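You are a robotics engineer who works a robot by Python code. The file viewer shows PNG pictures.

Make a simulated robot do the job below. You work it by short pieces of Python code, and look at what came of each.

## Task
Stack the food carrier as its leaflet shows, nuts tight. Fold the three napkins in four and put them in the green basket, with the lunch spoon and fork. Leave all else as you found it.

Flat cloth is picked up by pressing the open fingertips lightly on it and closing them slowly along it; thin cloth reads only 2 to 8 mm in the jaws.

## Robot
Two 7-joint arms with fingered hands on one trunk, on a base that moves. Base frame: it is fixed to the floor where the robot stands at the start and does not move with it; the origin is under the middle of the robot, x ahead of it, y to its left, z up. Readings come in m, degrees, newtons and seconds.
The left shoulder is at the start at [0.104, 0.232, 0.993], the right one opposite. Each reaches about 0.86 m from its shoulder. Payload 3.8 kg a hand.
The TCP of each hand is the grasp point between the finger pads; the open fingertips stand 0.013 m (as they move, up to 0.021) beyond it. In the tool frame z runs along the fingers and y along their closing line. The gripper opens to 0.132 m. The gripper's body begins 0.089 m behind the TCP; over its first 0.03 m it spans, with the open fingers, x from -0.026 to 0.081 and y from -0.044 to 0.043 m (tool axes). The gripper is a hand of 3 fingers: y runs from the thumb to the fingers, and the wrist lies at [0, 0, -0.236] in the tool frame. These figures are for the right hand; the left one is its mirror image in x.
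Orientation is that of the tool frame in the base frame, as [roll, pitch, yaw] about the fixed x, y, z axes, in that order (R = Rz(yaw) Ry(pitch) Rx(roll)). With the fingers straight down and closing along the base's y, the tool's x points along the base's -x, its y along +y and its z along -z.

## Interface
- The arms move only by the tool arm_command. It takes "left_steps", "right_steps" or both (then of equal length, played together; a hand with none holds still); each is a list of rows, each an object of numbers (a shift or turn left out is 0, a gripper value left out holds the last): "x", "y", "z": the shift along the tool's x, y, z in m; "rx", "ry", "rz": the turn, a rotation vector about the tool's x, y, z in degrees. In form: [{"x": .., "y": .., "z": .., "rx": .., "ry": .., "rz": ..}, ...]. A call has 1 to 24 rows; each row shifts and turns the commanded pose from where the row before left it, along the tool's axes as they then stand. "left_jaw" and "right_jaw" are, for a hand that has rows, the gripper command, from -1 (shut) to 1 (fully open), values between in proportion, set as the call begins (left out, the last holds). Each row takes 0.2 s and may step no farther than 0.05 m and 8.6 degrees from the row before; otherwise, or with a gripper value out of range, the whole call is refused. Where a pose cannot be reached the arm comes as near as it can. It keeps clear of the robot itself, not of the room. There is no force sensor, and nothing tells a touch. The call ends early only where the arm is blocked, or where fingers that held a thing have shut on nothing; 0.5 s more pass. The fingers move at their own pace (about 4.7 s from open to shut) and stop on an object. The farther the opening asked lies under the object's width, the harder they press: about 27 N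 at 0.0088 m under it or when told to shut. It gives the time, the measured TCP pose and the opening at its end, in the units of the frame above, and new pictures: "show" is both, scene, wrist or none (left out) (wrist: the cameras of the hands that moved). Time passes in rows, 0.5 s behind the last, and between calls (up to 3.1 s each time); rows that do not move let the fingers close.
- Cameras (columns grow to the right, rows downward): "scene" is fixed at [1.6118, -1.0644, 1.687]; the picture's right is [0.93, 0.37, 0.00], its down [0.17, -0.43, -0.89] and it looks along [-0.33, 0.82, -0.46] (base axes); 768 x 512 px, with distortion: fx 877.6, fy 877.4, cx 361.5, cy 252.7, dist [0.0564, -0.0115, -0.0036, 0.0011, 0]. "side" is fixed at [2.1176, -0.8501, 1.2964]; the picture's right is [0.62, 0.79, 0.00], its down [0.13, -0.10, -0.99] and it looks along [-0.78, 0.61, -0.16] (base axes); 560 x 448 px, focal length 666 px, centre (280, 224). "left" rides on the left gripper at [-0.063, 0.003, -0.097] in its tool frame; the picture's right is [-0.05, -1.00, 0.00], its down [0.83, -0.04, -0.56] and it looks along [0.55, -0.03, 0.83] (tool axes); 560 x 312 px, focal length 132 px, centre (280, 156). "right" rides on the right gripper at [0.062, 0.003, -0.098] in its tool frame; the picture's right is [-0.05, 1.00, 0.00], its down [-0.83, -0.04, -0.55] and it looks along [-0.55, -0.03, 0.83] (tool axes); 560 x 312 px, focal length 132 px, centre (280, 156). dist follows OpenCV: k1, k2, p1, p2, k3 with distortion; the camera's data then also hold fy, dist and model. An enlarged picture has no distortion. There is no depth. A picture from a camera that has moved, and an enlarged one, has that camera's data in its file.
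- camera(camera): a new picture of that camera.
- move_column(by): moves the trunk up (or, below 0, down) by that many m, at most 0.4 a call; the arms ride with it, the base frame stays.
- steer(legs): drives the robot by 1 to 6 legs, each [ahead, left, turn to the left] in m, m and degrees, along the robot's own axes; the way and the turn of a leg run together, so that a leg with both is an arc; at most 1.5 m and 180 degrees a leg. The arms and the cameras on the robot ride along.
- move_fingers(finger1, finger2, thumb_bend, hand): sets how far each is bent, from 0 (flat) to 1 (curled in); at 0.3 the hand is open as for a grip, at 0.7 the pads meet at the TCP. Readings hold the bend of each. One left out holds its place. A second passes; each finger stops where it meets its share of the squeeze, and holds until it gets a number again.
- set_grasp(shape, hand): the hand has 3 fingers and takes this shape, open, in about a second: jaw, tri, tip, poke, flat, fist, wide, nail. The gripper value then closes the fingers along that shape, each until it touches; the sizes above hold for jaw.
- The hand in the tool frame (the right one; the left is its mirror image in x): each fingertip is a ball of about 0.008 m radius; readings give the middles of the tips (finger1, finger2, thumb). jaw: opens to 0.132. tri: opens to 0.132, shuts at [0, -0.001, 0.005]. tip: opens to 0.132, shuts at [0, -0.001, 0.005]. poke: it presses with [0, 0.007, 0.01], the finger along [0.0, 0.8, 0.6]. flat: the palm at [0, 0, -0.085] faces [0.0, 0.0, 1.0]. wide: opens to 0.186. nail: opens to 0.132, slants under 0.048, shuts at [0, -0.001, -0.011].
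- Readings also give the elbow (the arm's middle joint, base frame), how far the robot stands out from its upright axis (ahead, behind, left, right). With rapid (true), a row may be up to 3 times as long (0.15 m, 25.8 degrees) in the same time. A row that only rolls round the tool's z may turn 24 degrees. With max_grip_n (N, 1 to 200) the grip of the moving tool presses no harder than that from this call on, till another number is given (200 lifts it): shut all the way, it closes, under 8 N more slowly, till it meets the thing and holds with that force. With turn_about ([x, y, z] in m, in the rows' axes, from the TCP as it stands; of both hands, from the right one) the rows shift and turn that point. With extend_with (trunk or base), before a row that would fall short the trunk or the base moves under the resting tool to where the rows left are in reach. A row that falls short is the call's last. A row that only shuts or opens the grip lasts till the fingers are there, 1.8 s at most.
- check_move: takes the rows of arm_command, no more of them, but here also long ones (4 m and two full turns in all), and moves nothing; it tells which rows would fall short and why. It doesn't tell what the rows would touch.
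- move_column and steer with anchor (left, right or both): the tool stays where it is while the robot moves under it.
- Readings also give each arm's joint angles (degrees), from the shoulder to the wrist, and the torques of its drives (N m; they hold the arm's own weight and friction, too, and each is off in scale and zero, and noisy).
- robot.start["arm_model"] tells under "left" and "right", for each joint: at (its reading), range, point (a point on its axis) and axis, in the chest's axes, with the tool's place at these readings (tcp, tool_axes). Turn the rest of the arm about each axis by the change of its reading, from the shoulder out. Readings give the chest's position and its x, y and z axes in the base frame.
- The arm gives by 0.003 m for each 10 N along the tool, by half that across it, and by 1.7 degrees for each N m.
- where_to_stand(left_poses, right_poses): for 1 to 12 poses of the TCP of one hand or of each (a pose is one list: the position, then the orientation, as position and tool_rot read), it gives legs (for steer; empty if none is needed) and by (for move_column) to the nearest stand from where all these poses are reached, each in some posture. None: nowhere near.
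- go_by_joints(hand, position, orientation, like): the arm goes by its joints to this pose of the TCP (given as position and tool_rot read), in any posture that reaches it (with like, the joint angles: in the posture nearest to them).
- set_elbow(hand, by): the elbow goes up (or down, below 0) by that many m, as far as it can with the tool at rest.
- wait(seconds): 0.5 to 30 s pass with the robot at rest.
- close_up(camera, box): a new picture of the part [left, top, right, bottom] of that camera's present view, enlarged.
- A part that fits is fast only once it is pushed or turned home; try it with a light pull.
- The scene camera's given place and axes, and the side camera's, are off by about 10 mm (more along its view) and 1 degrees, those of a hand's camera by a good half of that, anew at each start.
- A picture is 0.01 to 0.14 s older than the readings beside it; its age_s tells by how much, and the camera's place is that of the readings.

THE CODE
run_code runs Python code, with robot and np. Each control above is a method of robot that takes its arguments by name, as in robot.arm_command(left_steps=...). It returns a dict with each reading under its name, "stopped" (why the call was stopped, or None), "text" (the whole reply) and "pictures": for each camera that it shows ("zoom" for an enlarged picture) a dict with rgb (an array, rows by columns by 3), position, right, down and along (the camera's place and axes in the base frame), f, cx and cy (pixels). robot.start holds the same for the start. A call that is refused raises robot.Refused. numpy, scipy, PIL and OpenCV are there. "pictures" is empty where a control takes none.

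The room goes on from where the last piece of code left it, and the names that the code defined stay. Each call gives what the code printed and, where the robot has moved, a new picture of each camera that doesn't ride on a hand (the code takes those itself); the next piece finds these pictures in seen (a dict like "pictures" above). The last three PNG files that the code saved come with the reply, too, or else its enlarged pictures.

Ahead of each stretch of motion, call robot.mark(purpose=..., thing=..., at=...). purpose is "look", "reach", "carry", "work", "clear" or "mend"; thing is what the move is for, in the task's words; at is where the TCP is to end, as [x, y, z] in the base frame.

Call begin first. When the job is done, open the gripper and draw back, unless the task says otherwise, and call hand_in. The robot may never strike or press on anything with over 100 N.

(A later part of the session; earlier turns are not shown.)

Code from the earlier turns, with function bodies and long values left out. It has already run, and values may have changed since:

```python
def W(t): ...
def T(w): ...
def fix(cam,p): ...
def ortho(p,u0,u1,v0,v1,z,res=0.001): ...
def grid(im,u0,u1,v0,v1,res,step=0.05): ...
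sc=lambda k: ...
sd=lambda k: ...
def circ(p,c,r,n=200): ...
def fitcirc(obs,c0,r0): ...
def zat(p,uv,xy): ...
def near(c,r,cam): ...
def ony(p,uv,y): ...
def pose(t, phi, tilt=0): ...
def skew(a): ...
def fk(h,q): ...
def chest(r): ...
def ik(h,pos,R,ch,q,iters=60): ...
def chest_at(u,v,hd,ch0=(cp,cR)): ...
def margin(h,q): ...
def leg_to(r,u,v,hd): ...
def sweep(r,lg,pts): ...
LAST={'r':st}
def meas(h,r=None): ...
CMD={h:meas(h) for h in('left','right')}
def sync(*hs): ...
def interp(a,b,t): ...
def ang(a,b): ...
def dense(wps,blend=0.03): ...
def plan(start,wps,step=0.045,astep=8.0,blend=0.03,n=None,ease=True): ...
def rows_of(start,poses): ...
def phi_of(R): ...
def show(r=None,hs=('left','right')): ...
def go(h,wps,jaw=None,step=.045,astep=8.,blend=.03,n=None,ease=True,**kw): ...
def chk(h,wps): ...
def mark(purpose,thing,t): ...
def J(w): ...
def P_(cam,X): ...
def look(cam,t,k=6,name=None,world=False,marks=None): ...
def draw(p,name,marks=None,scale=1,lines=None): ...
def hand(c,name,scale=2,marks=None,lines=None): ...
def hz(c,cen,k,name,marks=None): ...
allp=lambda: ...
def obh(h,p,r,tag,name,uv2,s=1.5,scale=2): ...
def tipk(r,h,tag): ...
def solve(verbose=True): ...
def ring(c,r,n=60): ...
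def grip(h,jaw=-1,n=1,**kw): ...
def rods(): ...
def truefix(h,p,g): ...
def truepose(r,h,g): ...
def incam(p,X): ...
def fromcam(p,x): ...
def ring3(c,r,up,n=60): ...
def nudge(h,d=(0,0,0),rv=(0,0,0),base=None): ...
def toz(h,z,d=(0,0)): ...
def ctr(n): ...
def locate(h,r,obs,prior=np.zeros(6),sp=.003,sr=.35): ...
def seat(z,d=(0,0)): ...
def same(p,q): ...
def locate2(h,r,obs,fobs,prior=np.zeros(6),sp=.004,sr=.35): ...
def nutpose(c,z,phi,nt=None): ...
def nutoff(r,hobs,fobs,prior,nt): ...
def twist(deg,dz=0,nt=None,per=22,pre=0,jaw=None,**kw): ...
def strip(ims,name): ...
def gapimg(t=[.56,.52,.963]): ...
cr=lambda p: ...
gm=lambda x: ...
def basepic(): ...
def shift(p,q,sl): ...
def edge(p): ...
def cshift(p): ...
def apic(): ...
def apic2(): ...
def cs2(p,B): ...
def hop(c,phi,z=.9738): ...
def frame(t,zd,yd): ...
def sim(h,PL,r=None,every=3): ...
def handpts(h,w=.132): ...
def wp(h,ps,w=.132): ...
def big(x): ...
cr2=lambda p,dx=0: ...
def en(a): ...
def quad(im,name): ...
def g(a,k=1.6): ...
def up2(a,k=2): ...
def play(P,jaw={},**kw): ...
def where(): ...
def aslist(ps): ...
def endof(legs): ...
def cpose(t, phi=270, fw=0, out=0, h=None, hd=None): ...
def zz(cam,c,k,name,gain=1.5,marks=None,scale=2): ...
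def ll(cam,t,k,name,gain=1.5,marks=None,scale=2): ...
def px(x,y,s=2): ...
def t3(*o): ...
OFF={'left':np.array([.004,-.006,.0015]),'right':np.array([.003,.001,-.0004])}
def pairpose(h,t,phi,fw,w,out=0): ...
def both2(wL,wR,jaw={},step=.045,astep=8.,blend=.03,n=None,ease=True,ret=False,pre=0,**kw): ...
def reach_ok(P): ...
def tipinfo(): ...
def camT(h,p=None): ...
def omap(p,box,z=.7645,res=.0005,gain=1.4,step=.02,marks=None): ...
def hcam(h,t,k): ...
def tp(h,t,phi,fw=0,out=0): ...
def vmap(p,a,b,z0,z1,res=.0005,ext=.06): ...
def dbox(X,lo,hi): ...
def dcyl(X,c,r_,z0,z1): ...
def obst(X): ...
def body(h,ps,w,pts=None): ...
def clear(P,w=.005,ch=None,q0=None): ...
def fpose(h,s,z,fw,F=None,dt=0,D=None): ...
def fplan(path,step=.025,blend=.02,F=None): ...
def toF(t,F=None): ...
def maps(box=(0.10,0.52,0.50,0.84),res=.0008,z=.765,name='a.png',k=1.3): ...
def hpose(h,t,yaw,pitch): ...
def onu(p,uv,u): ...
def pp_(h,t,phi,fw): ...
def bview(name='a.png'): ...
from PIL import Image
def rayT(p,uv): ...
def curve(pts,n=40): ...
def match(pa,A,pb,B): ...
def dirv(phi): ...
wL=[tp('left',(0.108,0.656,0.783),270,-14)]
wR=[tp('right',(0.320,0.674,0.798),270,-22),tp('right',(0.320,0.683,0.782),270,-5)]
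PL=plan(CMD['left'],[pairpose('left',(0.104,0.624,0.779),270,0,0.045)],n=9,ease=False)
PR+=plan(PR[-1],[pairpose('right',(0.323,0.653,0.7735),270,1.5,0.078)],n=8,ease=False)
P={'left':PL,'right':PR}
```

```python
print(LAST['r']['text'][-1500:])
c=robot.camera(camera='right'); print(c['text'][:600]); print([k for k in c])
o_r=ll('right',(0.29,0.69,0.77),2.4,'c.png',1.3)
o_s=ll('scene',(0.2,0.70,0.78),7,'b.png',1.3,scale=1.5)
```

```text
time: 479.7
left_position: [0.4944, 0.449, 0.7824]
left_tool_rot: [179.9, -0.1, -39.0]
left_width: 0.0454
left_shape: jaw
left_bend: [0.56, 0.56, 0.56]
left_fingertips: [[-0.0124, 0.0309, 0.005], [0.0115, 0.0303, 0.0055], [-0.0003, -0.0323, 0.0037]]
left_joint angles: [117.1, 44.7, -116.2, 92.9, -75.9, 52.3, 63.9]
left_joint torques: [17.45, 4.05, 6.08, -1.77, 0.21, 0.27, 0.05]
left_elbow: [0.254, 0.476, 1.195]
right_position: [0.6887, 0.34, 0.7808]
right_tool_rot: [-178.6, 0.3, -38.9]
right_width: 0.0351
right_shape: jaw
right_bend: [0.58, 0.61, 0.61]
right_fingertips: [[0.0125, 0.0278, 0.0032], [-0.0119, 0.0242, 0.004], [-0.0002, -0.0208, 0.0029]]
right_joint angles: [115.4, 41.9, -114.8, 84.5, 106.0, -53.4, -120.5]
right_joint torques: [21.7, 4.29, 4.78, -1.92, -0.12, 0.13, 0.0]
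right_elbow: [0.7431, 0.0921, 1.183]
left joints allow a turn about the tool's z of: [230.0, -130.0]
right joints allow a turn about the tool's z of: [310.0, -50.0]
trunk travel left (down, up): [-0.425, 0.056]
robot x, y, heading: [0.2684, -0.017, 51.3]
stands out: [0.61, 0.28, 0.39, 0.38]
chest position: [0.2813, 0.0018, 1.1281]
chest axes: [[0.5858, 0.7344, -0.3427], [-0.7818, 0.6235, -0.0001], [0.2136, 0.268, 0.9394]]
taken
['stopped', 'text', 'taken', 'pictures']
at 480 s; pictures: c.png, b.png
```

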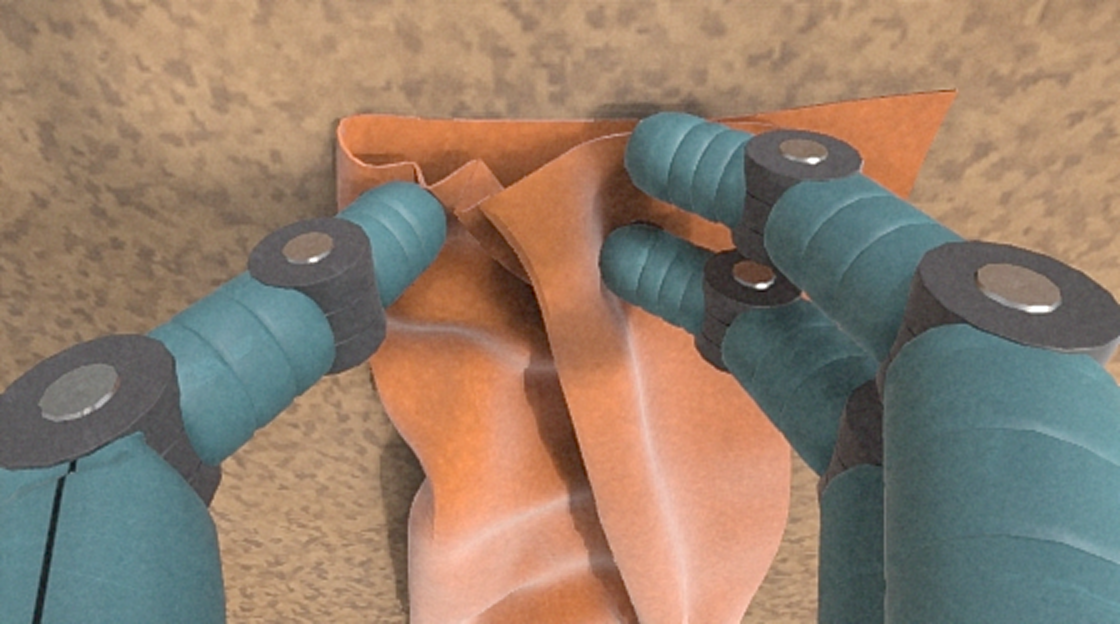

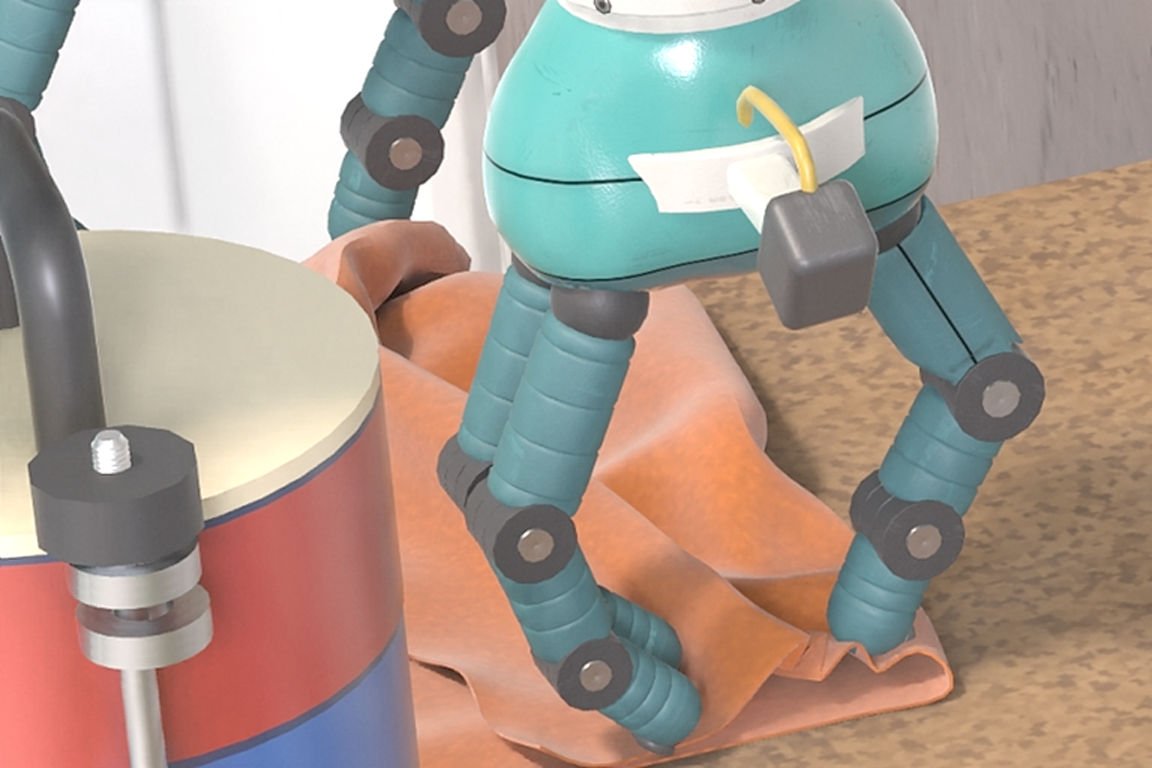

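```python
mark('work','orange napkin',(0.285,0.685,0.82))
wL=[tp('left',(0.108,0.662,0.81),270,0),tp('left',(0.145,0.678,0.835),270,0)]
wR=[tp('right',(0.322,0.697,0.805),270,1),tp('right',(0.29,0.682,0.835),270,0)]
P=both2(wL,wR,ret=True,step=0.025); clear(P,0.05)
if reach_ok(P):
    play(P,{'right':J(0.045),'left':J(0.045)})
    o_d=ll('side',(0.2,0.69,0.78),9,'b.png',1.4)
    o_s=ll('scene',(0.2,0.69,0.77),7,'c.png',1.3,scale=1.5)
    maps((0.04,0.42,0.56,0.80),res=0.0007,z=0.77); tipinfo()
```

```text
left {} ik 0.0 q [118, 41, -116, 86, -75, 54, 61] [121, 45, -112, 93, -70, 59, 63]
right {} ik 0.0002 q [117, 41, -115, 85, 107, -59, -120] [121, 43, -112, 88, 110, -55, -117]
hands 0.069
t 481.2 stopped None
  left T [0.1423 0.6834 0.8341] phi 270.1 z [ 0.003 -0.003 -1.   ] w 0.0454 err [ 0.0013 -0.0006  0.0006] 0.3 q [ 121.   40. -112.   86.  -70.   60.   61.] elb [-0.074  0.534  1.212]
  right T [0.2874 0.6815 0.8356] phi 270.3 z [ 0.    -0.003 -1.   ] w 0.0451 err [0.0004 0.0005 0.0002] 0.4 q [ 122.   41. -113.   87.  111.  -59. -118.] elb [0.504 0.537 1.218]
left [[0.1339, 0.6464, 0.8307], [0.1578, 0.6471, 0.8302], [0.1459, 0.7097, 0.8318]] [17.83, 4.07, 5.74, -2.28, 0.04, 0.04, 0.09] [0.56, 0.56, 0.56]
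right [[0.3025, 0.6521, 0.8307], [0.2781, 0.6528, 0.8305], [0.29, 0.7132, 0.831]] [20.44, 3.61, 5.68, -3.08, 0.11, 0.04, -0.07] [0.57, 0.57, 0.56]
at 481 s; pictures: scene, side, b.png, c.png, a.png
```

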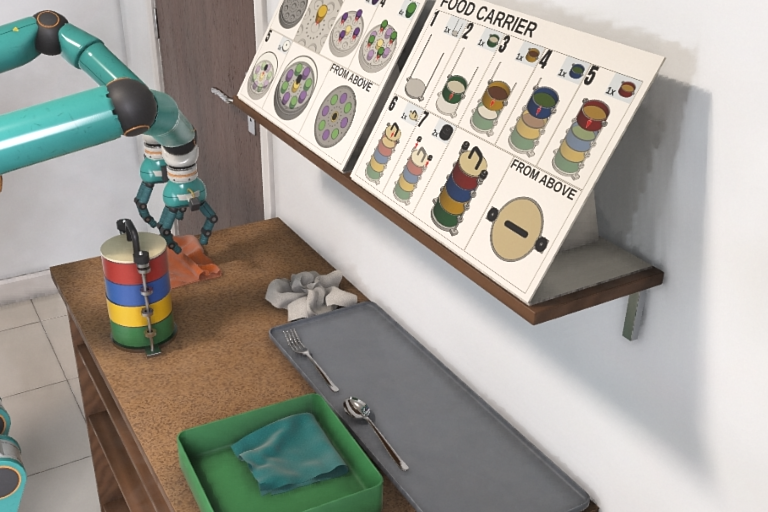

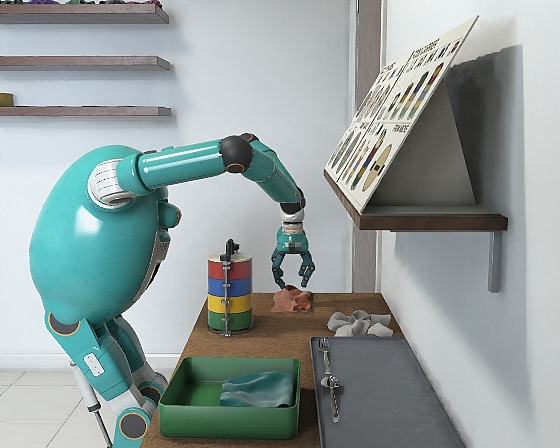

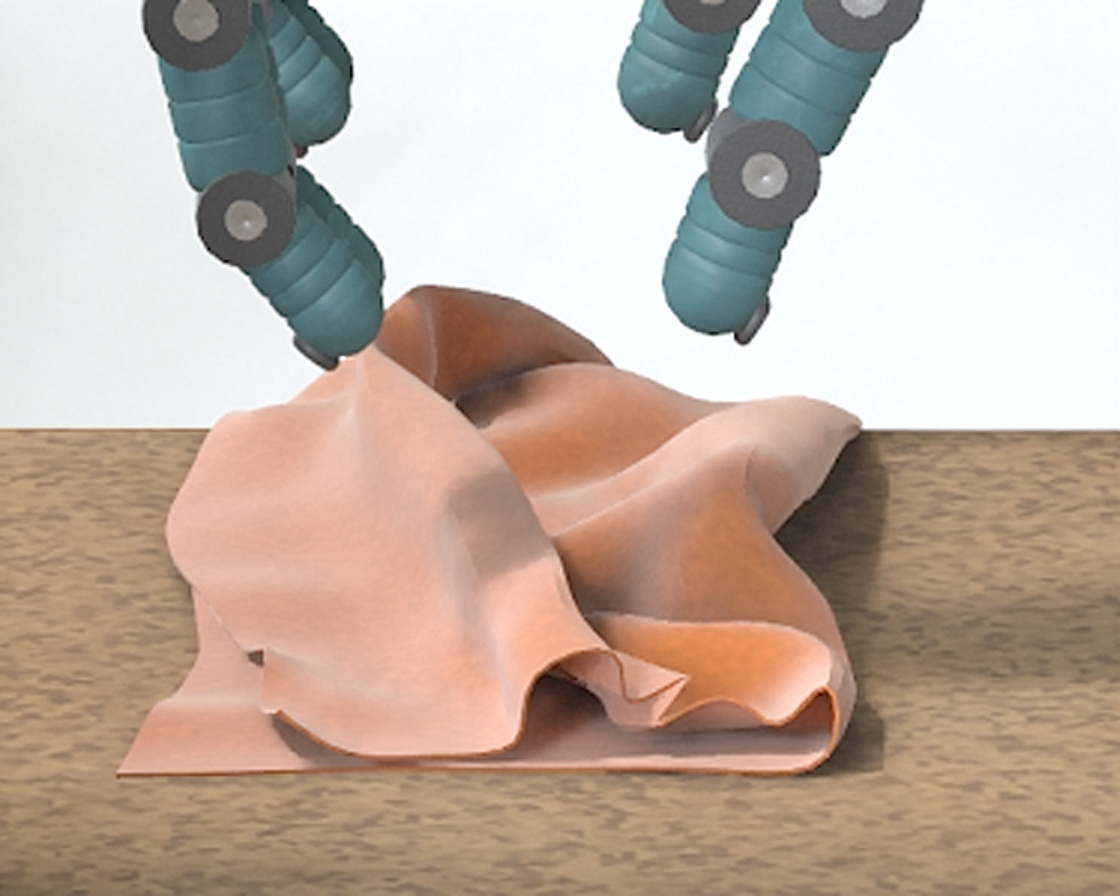

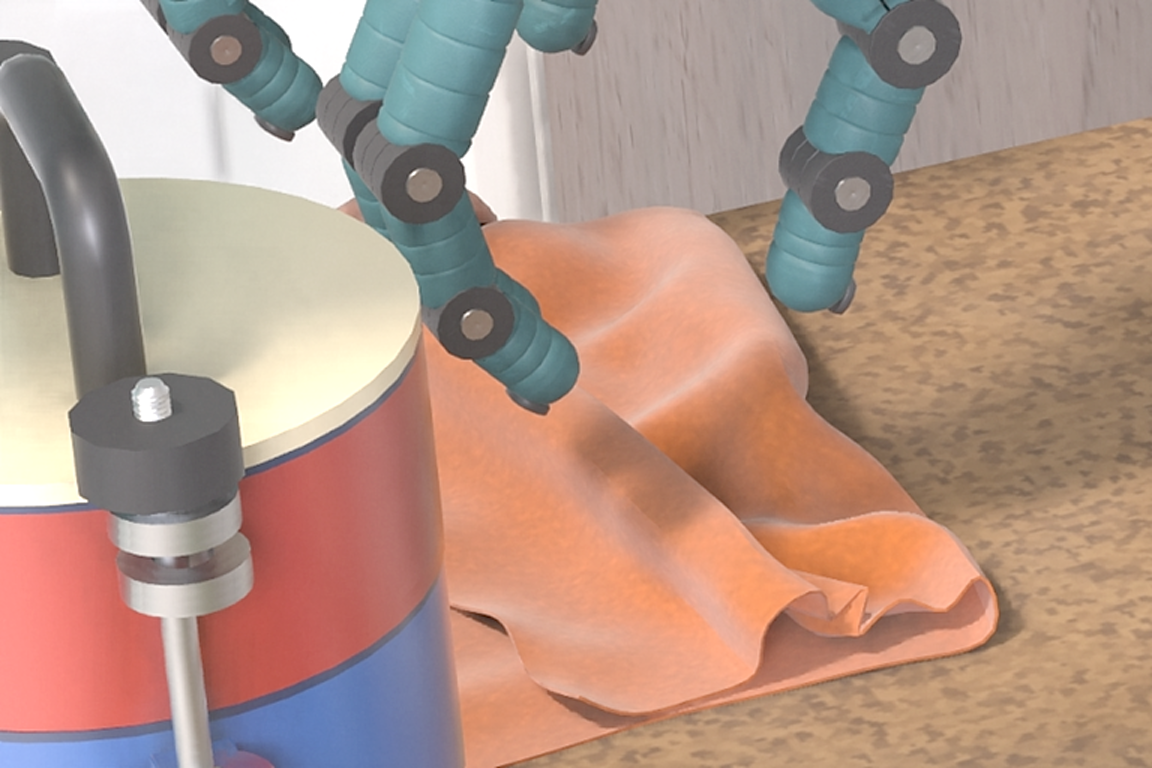

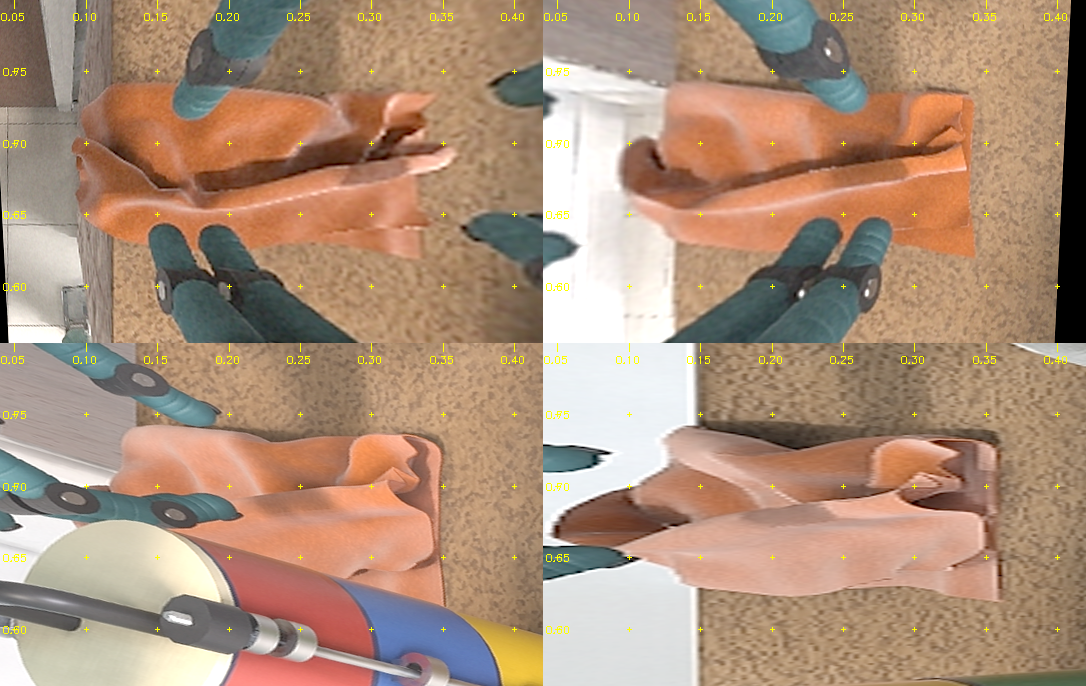

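```python
wL=[pairpose('left',(0.155,0.643,0.80),270,0,0.042),pairpose('left',(0.155,0.643,0.7738),270,-1,0.042)]
wR=[pairpose('right',(0.295,0.657,0.80),270,0,0.040),pairpose('right',(0.295,0.657,0.7738),270,-1,0.040)]
P=both2(wL,wR,ret=True,step=0.018); clear(P,0.05)
if reach_ok(P):
    play(P,{'right':J(0.040),'left':J(0.042)}); tipinfo()
    o_d=ll('side',(0.2,0.69,0.78),9,'a.png',1.4)
    P=both2([pairpose('left',(0.153,0.639,0.7738),270,-1,0.070)],[pairpose('right',(0.298,0.636,0.7738),270,-1,0.078)],ret=True,n=7,ease=False)
    if LAST['ok'] and reach_ok(P):
        play(P,{'right':J(0.078),'left':J(0.070)}); tipinfo()
        o_d=ll('side',(0.2,0.69,0.78),9,'b.png',1.4)
        maps((0.04,0.42,0.56,0.80),res=0.0007,z=0.77,name='c.png')
```

```text
left {} ik 0.0001 q [115, 36, -113, 82, -72, 56, 62] [120, 40, -112, 86, -70, 59, 63]
right {} ik 0.0001 q [116, 38, -115, 83, 109, -58, -119] [121, 41, -113, 87, 110, -55, -118]
hands 0.065
t 482.6 stopped None
  left T [0.1519 0.6782 0.7775] phi 270.1 z [-0.002 -0.012 -1.   ] w 0.0421 err [0.0009 0.0001 0.0007] 0.3 q [ 115.   36. -113.   82.  -72.   56.   62.] elb [-0.057  0.541  1.175]
  right T [0.2923 0.684  0.7801] phi 270.3 z [ 0.004 -0.019 -1.   ] w 0.0381 err [ 0.0003 -0.0001  0.0014] 0.4 q [ 115.   38. -113.   83.  108.  -56. -119.] elb [0.498 0.544 1.177]
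left [[0.1439, 0.6435, 0.7746], [0.1672, 0.6433, 0.7743], [0.1559, 0.7021, 0.7753]] [17.65, 3.79, 5.55, -1.81, 0.15, 0.25, 0.07] [0.57, 0.58, 0.57]
right [[0.3079, 0.6572, 0.7744], [0.2839, 0.6581, 0.7744], [0.2947, 0.7141, 0.7752]] [20.51, 3.86, 5.28, -2.55, 0.11, 0.0, -0.13] [0.58, 0.58, 0.58]
t 484.9 stopped None
  left T [0.1498 0.6879 0.7777] phi 270.1 z [-0.002 -0.012 -1.   ] w 0.0559 err [ 0.0008 -0.0002  0.0012] 0.3 q [ 115.   35. -112.   80.  -72.   57.   60.] elb [-0.055  0.542  1.171]
  right T [0.2949 0.6825 0.7786] phi 270.2 z [ 0.004 -0.017 -1.   ] w 0.0392 err [-0.0001  0.0004  0.0002] 0.3 q [ 115.   39. -113.   84.  107.  -56. -119.] elb [0.501 0.545 1.178]
left [[0.1415, 0.6427, 0.7751], [0.1657, 0.6451, 0.7743], [0.1537, 0.716, 0.7745]] [18.25, 4.79, 5.76, -1.91, 0.09, 0.18, 0.15] [0.51, 0.52, 0.54]
right [[0.3097, 0.6559, 0.7739], [0.2859, 0.6551, 0.774], [0.2979, 0.7084, 0.7745]] [21.35, 4.61, 5.17, -2.16, 0.0, 0.05, -0.12] [0.58, 0.58, 0.59]
at 485 s; pictures: scene, side, a.png, b.png, c.png
```

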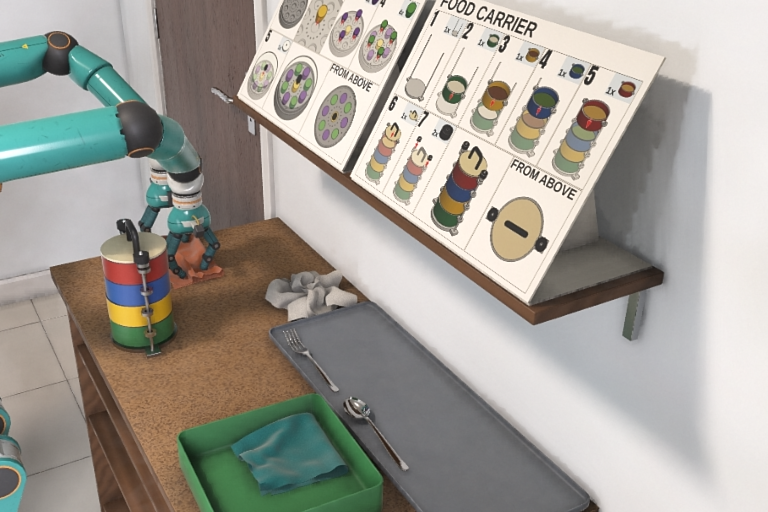

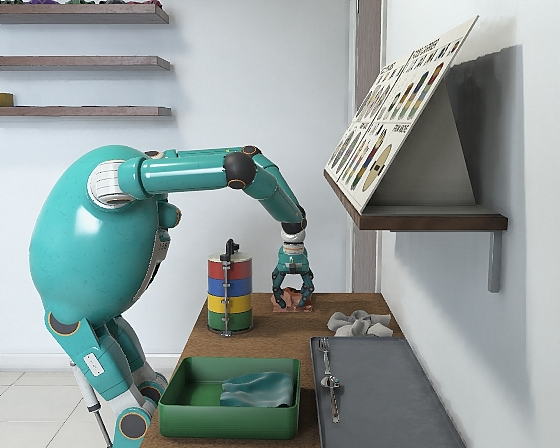

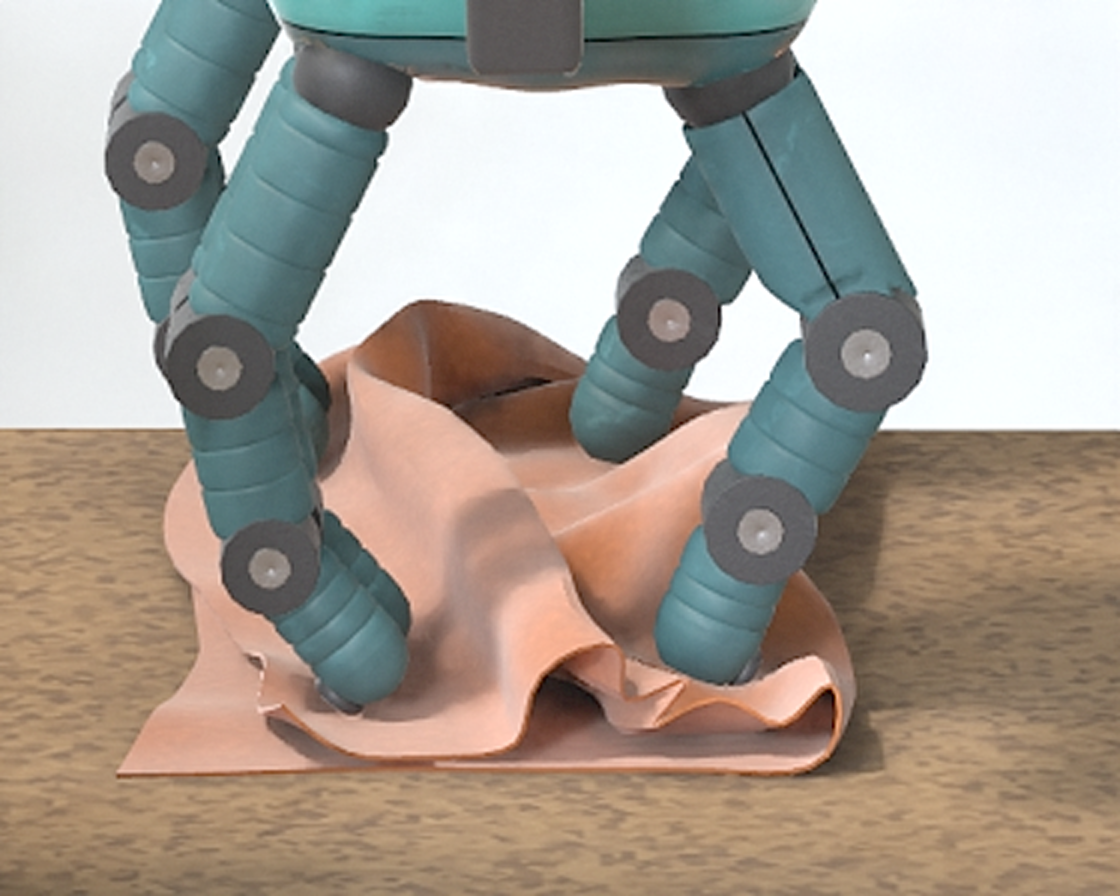

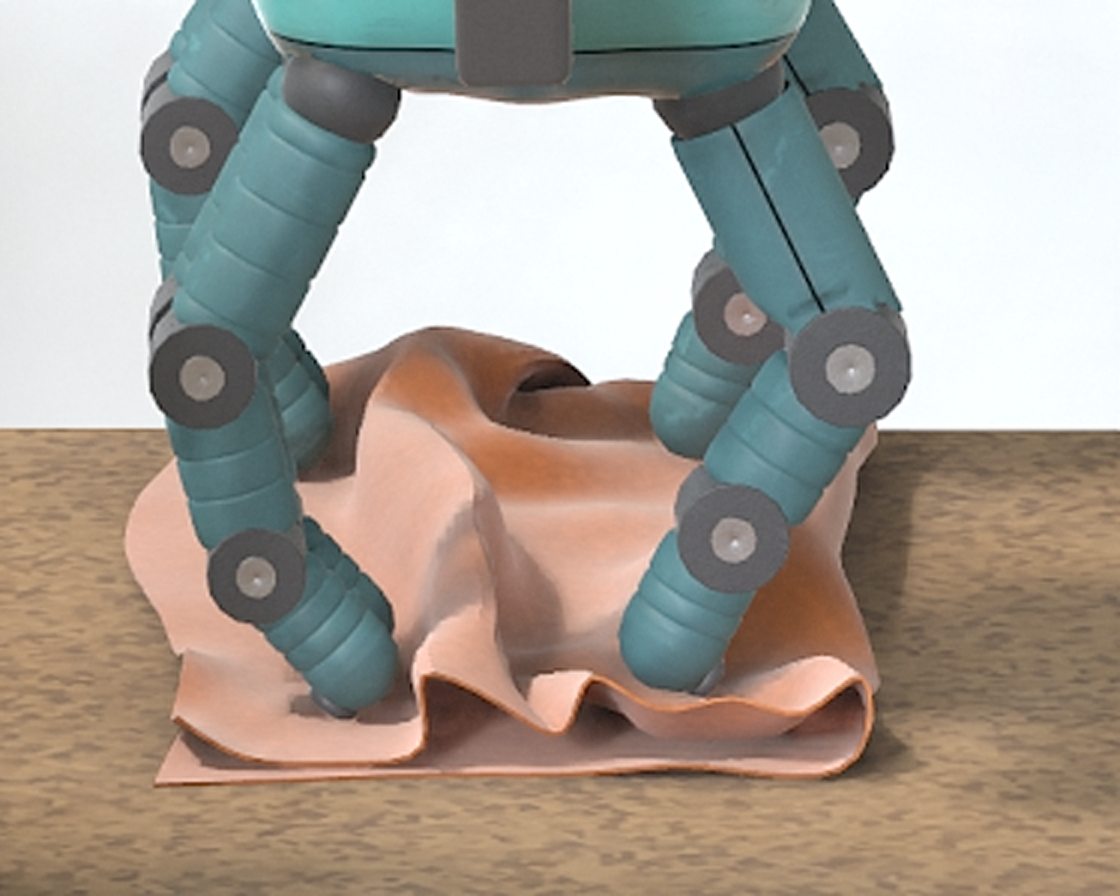

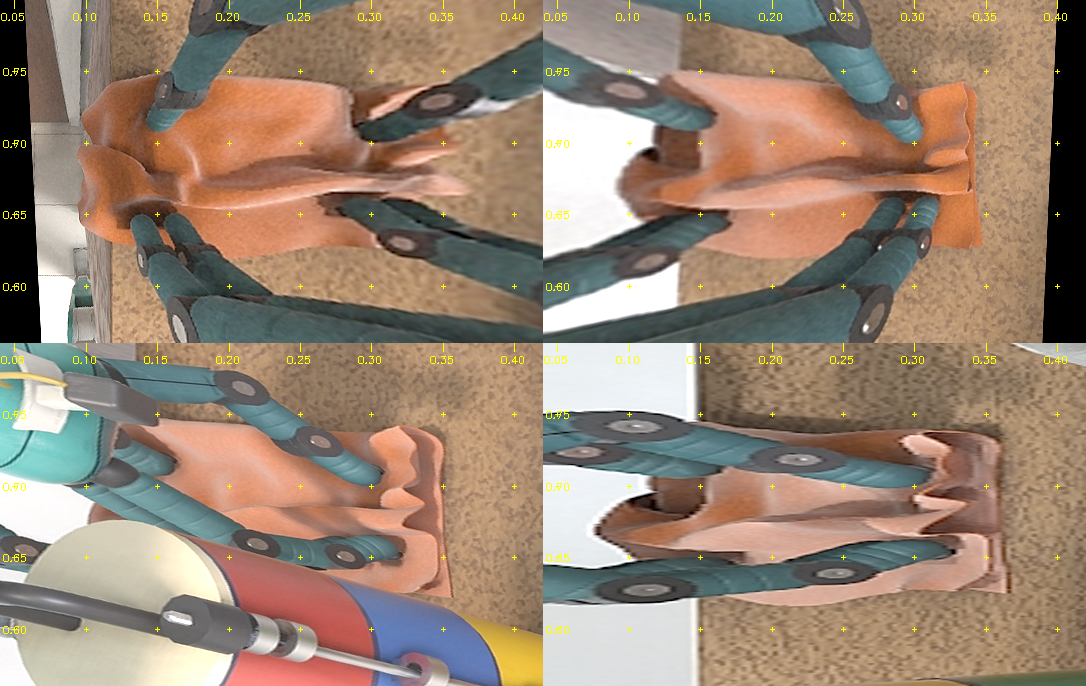

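```python
wL=[tp('left',(0.148,0.685,0.815),268,0),tp('left',(0.085,0.68,0.84),240,25),hpose('left',(0.03,0.675,0.805),20,40),hpose('left',(0.025,0.675,0.772),8,15)]
wR=[tp('right',(0.297,0.68,0.82),270,0),tp('right',(0.33,0.66,0.96),262,8),tp('right',(0.37,0.62,1.07),255,10)]
P=both2(wL,wR,ret=True,step=0.04); print(len(P['left'])); clear(P,0.07); print(reach_ok(P))
print(T(hpose('left',(0.025,0.675,0.772),8,15)[0]),hpose('left',(0.025,0.675,0.772),8,15)[1])
```

```text
16
left {} ik 0.0002 q [92, 37, -145, 65, -134, -70, 28] [125, 69, -112, 113, -71, 58, 59]
right {'carrier': (0.071, 13, 0)} ik 0.0002 q [116, 40, -113, 85, 108, -76, -118] [150, 67, -110, 111, 116, -56, -100]
hands 0.072
True
[0.021  0.681  0.7705] [[-0.5165 -0.2216  0.8271]
 [-0.8563  0.1337 -0.4989]
 [-0.     -0.9659 -0.2588]]
at 485 s; pictures: scene, side
```

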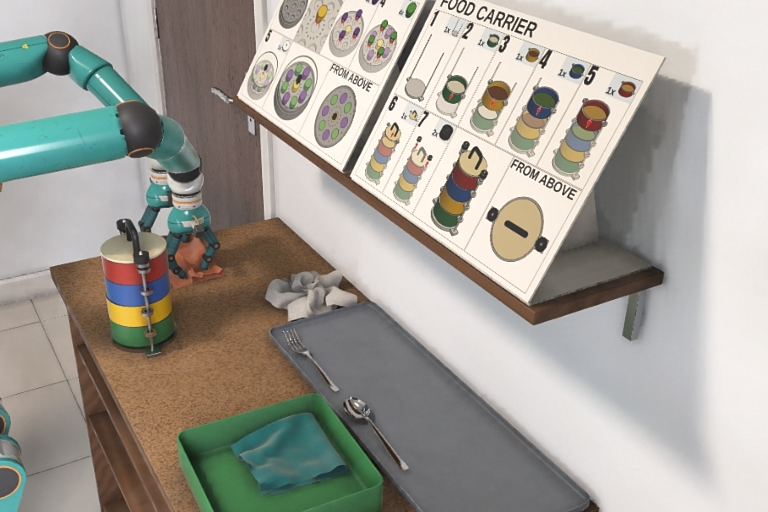

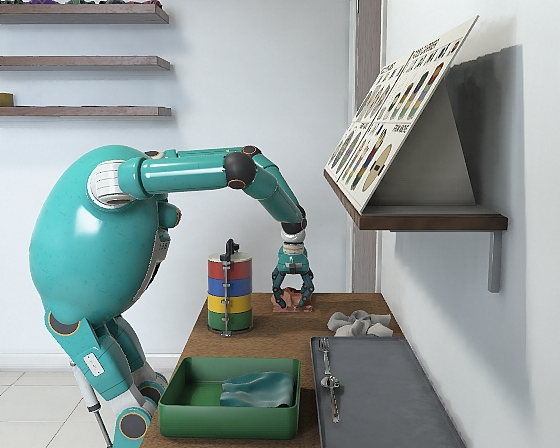

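```python
wR=[tp('right',(0.297,0.68,0.82),270,0),tp('right',(0.32,0.665,0.93),266,6)]
P=both2(wL,wR,ret=True,step=0.04); print(len(P['left']))
for p,R in P['left']: print((T(p+R@np.array([0,0.043,0.005]))+OFF['left']).round(3),end=' ')
if reach_ok(P):
    mark('reach','orange napkin',(0.025,0.675,0.772))
    play(P)
    o_l=ll('left',(0.10,0.685,0.755),2.6,'a.png',1.5)
    o_r=ll('right',(0.22,0.685,0.77),2.2,'b.png',1.3)
    o_s=ll('scene',(0.2,0.69,0.77),7,'c.png',1.3,scale=1.5); tipinfo()
```

```text
16
[0.15  0.641 0.792] [0.133 0.642 0.809] [0.116 0.642 0.812] [0.099 0.644 0.814] [0.083 0.645 0.814] [0.069 0.648 0.811] [0.056 0.651 0.806] [0.045 0.653 0.8  ] [0.035 0.657 0.792] [0.025 0.66  0.784] [0.018 0.663 0.776] [0.013 0.666 0.766] [0.012 0.669 0.756] [0.014 0.671 0.745] [0.017 0.673 0.734] [0.019 0.674 0.729] t 488.7 stopped None
  left T [0.0217 0.6809 0.7707] phi 188.4 z [ 0.956  0.134 -0.261] w 0.0686 err [ 0.0007 -0.0001  0.0002] 0.1 q [  89.   57. -128.   65. -138.  -68.   33.] elb [-0.21   0.477  1.077]
  right T [0.3166 0.6642 0.9305] phi 266.3 z [ 0.003  0.101 -0.995] w 0.0764 err [-0.0004  0.0002  0.0001] 0.4 q [ 133.   53. -112.  102.  109.  -62. -109.] elb [0.552 0.5   1.284]
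left [[0.0182, 0.6858, 0.73], [0.0208, 0.6624, 0.7297], [0.0411, 0.6772, 0.8134]] [15.66, 6.6, 3.65, -1.25, 0.64, -0.57, 0.1] [0.49, 0.49, 0.48]
right [[0.3289, 0.6195, 0.9199], [0.3049, 0.62, 0.9211], [0.3229, 0.7137, 0.9308]] [18.3, 2.49, 5.43, -3.38, 0.04, 0.05, -0.12] [0.47, 0.47, 0.47]
at 489 s; pictures: scene, side, a.png, b.png, c.png
```

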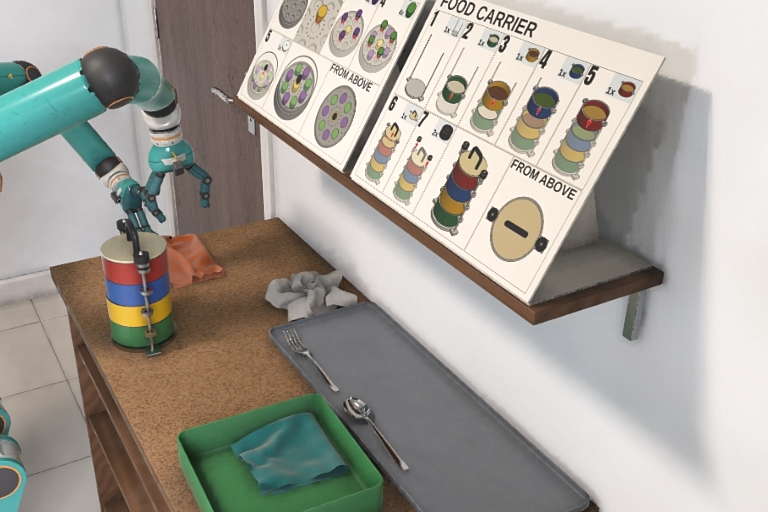

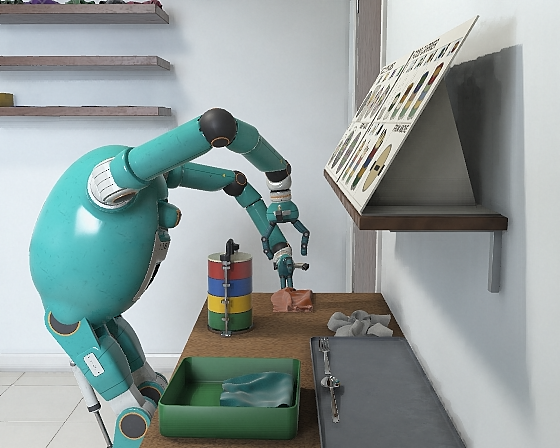

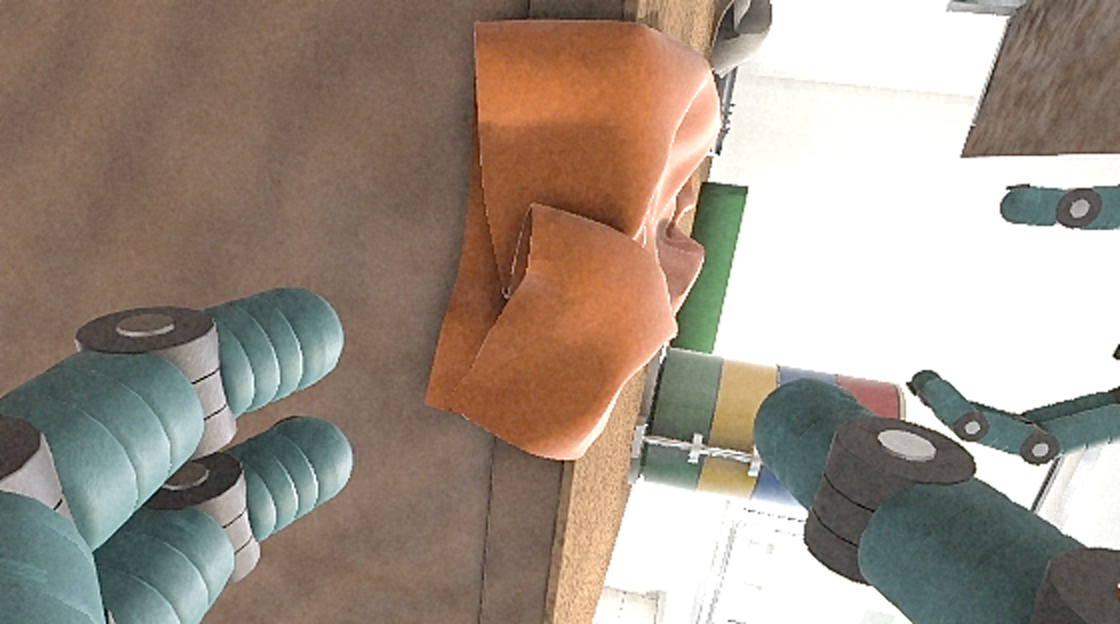

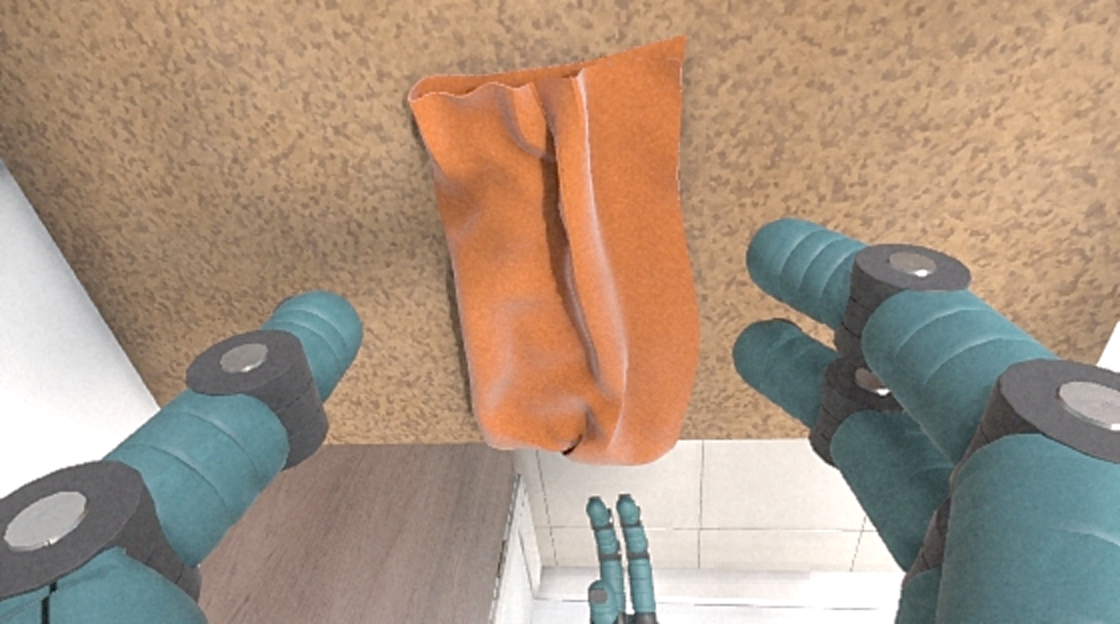

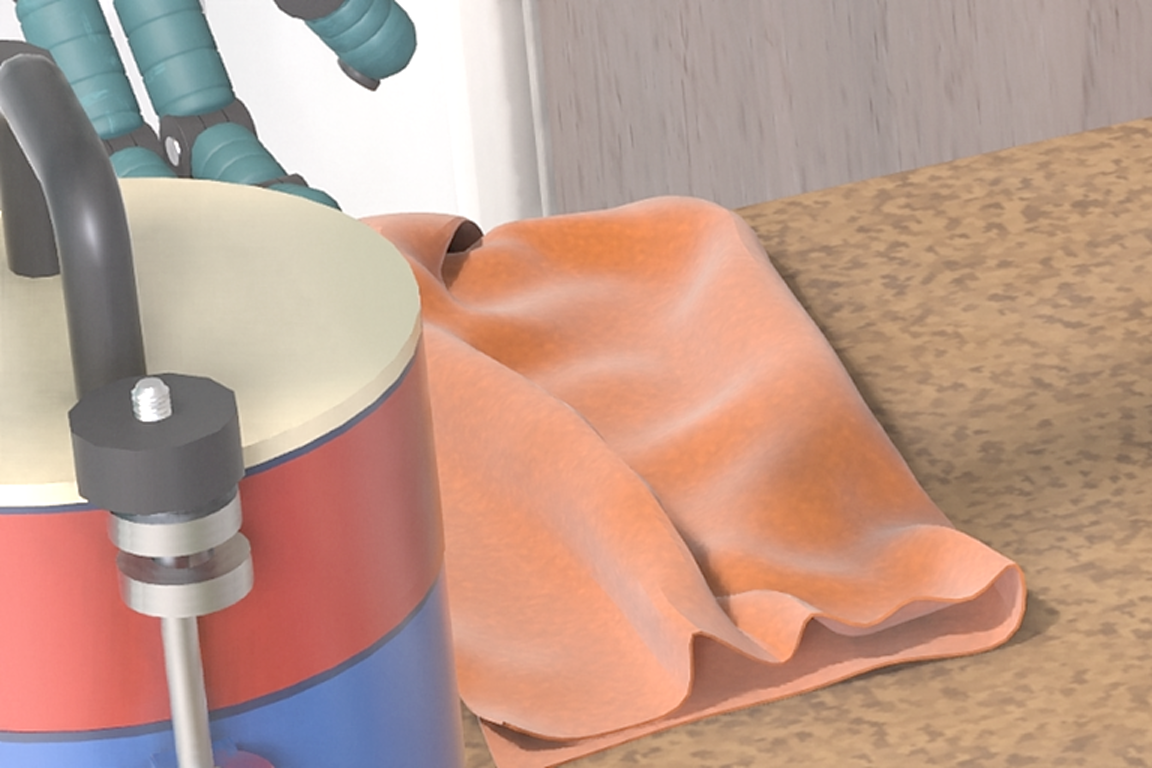

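```python
def onU(p,uv,u):
    o,d=rayT(p,uv); return o+d*((u-o[0])/d[0])
for u in (0.095,0.11):
    print(u,[onU(o_l,px(*a),u).round(3).tolist() for a in [(425,403),(452,392),(475,22),(470,200),(533,205),(505,295),(640,25),(570,458)]])
print('counter edge',[onU(o_l,px(*a),0.1205).round(3).tolist() for a in [(545,600),(560,480),(637,10)]])
Image.fromarray(np.array(omap(o_r,(0.06,0.38,0.58,0.78),z=0.768,res=0.0004))).save('a.png')
```

```text
0.095 [[0.095, 0.654, 0.718], [0.095, 0.659, 0.727], [0.095, 0.749, 0.729], [0.095, 0.711, 0.73], [0.095, 0.711, 0.746], [0.095, 0.688, 0.741], [0.095, 0.75, 0.767], [0.095, 0.646, 0.763]]
0.11 [[0.11, 0.648, 0.712], [0.11, 0.653, 0.721], [0.11, 0.751, 0.724], [0.11, 0.709, 0.724], [0.11, 0.71, 0.742], [0.11, 0.685, 0.736], [0.11, 0.752, 0.765], [0.11, 0.639, 0.76]]
counter edge [[0.12, 0.576, 0.755], [0.12, 0.625, 0.756], [0.12, 0.757, 0.762]]
at 489 s; pictures: a.png
```

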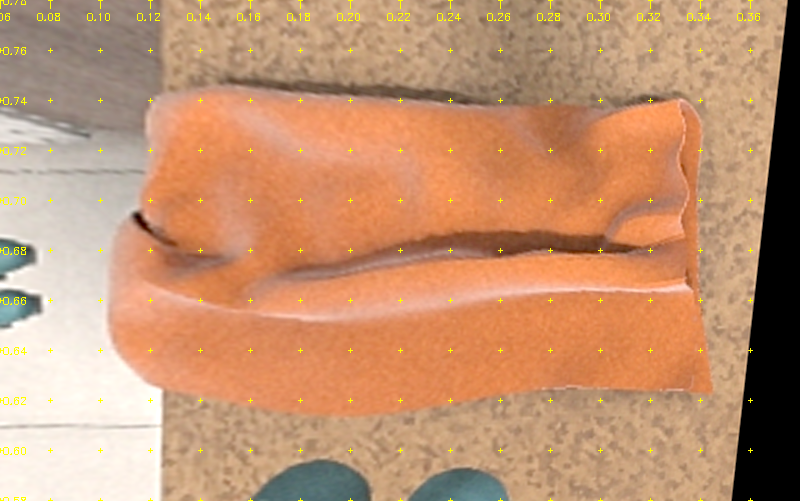

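```python
o_l0=o_l
P={'left':plan(CMD['left'],[hpose('left',(0.075,0.686,0.748),6,15)],step=0.02)}
if reach_ok(P):
    mark('reach','orange napkin',(0.109,0.69,0.753))
    play(P)
    o_l=ll('left',(0.105,0.69,0.75),1.8,'a.png',1.5); tipinfo()
```

```text
t 489.9 stopped None
  left T [0.0721 0.6919 0.7469] phi 186.7 z [ 0.96   0.105 -0.261] w 0.0686 err [ 0.0011 -0.0001  0.0004] 0.3 q [  88.   49. -126.   60. -138.  -66.   34.] elb [-0.176  0.492  1.05 ]
left [[0.0688, 0.697, 0.7062], [0.0708, 0.6736, 0.7059], [0.0915, 0.6878, 0.7896]] [15.79, 6.24, 4.1, -1.71, 0.58, -0.57, 0.08] [0.49, 0.49, 0.48]
right [[0.329, 0.6196, 0.9194], [0.305, 0.6201, 0.9206], [0.323, 0.7137, 0.9303]] [18.87, 3.12, 5.76, -3.08, -0.09, 0.12, -0.08] [0.47, 0.47, 0.47]
at 490 s; pictures: scene, side, a.png
```

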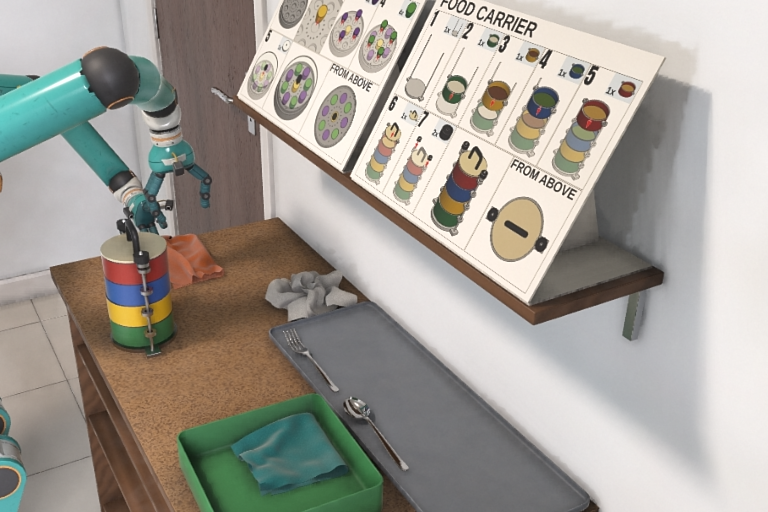

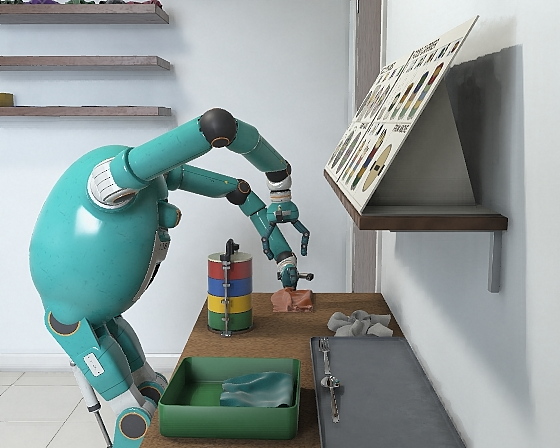

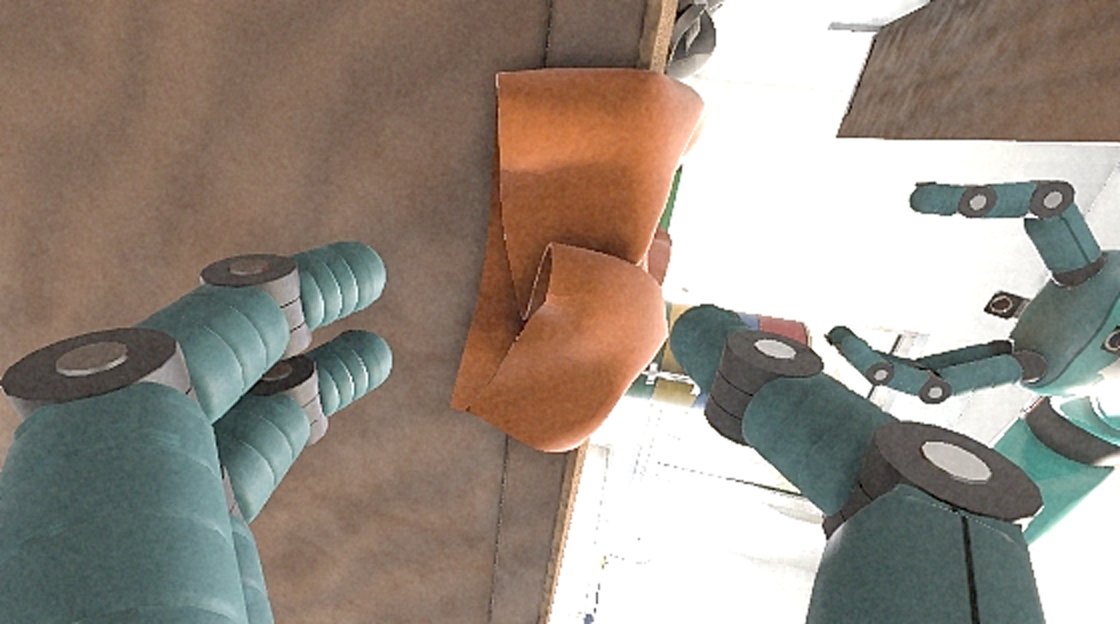

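```python
for a,b in [((425,403),(451,406)),((475,22),(497,73)),((533,205),(551,243)),((505,295),(524,319))]:
    t3((o_l0,px(*a)),(o_l,px(*b)))
match(o_l0,[(470,200),(460,260),(445,330)],o_l,[(497,73),(498,150),(490,220),(480,285),(465,350),(451,406)])
match(o_l0,[(553,520),(637,10)],o_l,[(660,0),(640,65),(575,450),(540,620)])
match(o_l0,[(490,480),(483,600)],o_l,[(553,0),(545,65),(506,440),(490,620)])
```

```text
[0.0981 0.6531 0.7174] [0.0003, 0.0003]
[0.1009 0.7496 0.7276] [0.0003, 0.0003]
[0.0995 0.7111 0.7455] [0.0003, 0.0003]
[0.1006 0.6875 0.7394] [0.0005, 0.0005]
(470, 200) [([0.1128, 0.7092, 0.7235], -0.0, [488, 231])]
(460, 260) [([0.107, 0.6938, 0.7233], -0.0002, [480, 285])]
(445, 330) [([0.1054, 0.6738, 0.72], -0.0001, [466, 343])]
(553, 520) [([0.0909, 0.6268, 0.7608], -0.0001, [562, 509])]
(637, 10) [([0.1361, 0.7591, 0.7599], -0.0002, [643, 55])]
(490, 480) [([0.1222, 0.6193, 0.7313], -0.0004, [504, 453])]
(483, 600) [([0.1281, 0.5639, 0.7296], -0.0001, [497, 539])]
at 490 s; pictures: none, as the robot has not moved
```

```python
def hpair(t,yaw,pitch,w):
    p,R=hpose('left',t,yaw,pitch)
    return p-R@np.array([0,w/2+0.008,0.005]),R
w0=0.0686
wp_=[hpair((0.095,0.678,0.705),3,10,w0),hpair((0.1112,0.677,0.707),2,6,w0)]
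PL=plan(CMD['left'],wp_,step=0.015,blend=0.005)
PL+=plan(PL[-1],[hpair((0.1112,0.677,0.722),2,6,w0),hpair((0.107,0.677,0.738),2,6,w0)],step=0.008,blend=0.004)
P={'left':PL}; print(len(PL))
if reach_ok(P):
    play(P)
    o_l=ll('left',(0.105,0.685,0.755),2.2,'a.png',1.5); tipinfo()
```

```text
9
t 492.0 stopped None
  left T [0.1028 0.6828 0.7791] phi 182.1 z [ 0.994  0.036 -0.105] w 0.0686 err [ 0.0004 -0.0002  0.    ] 0.1 q [  87.   47. -123.   58. -137.  -73.   34.] elb [-0.166  0.495  1.041]
left [[0.1071, 0.6887, 0.738], [0.1075, 0.6652, 0.7375], [0.1157, 0.6772, 0.8237]] [17.15, 5.24, 4.37, -1.43, 0.58, -0.58, 0.1] [0.49, 0.49, 0.48]
right [[0.3286, 0.6195, 0.9195], [0.3046, 0.62, 0.9207], [0.3228, 0.7136, 0.9304]] [18.75, 2.72, 5.55, -3.34, 0.0, 0.08, -0.08] [0.47, 0.47, 0.47]
at 492 s; pictures: scene, side, a.png
```

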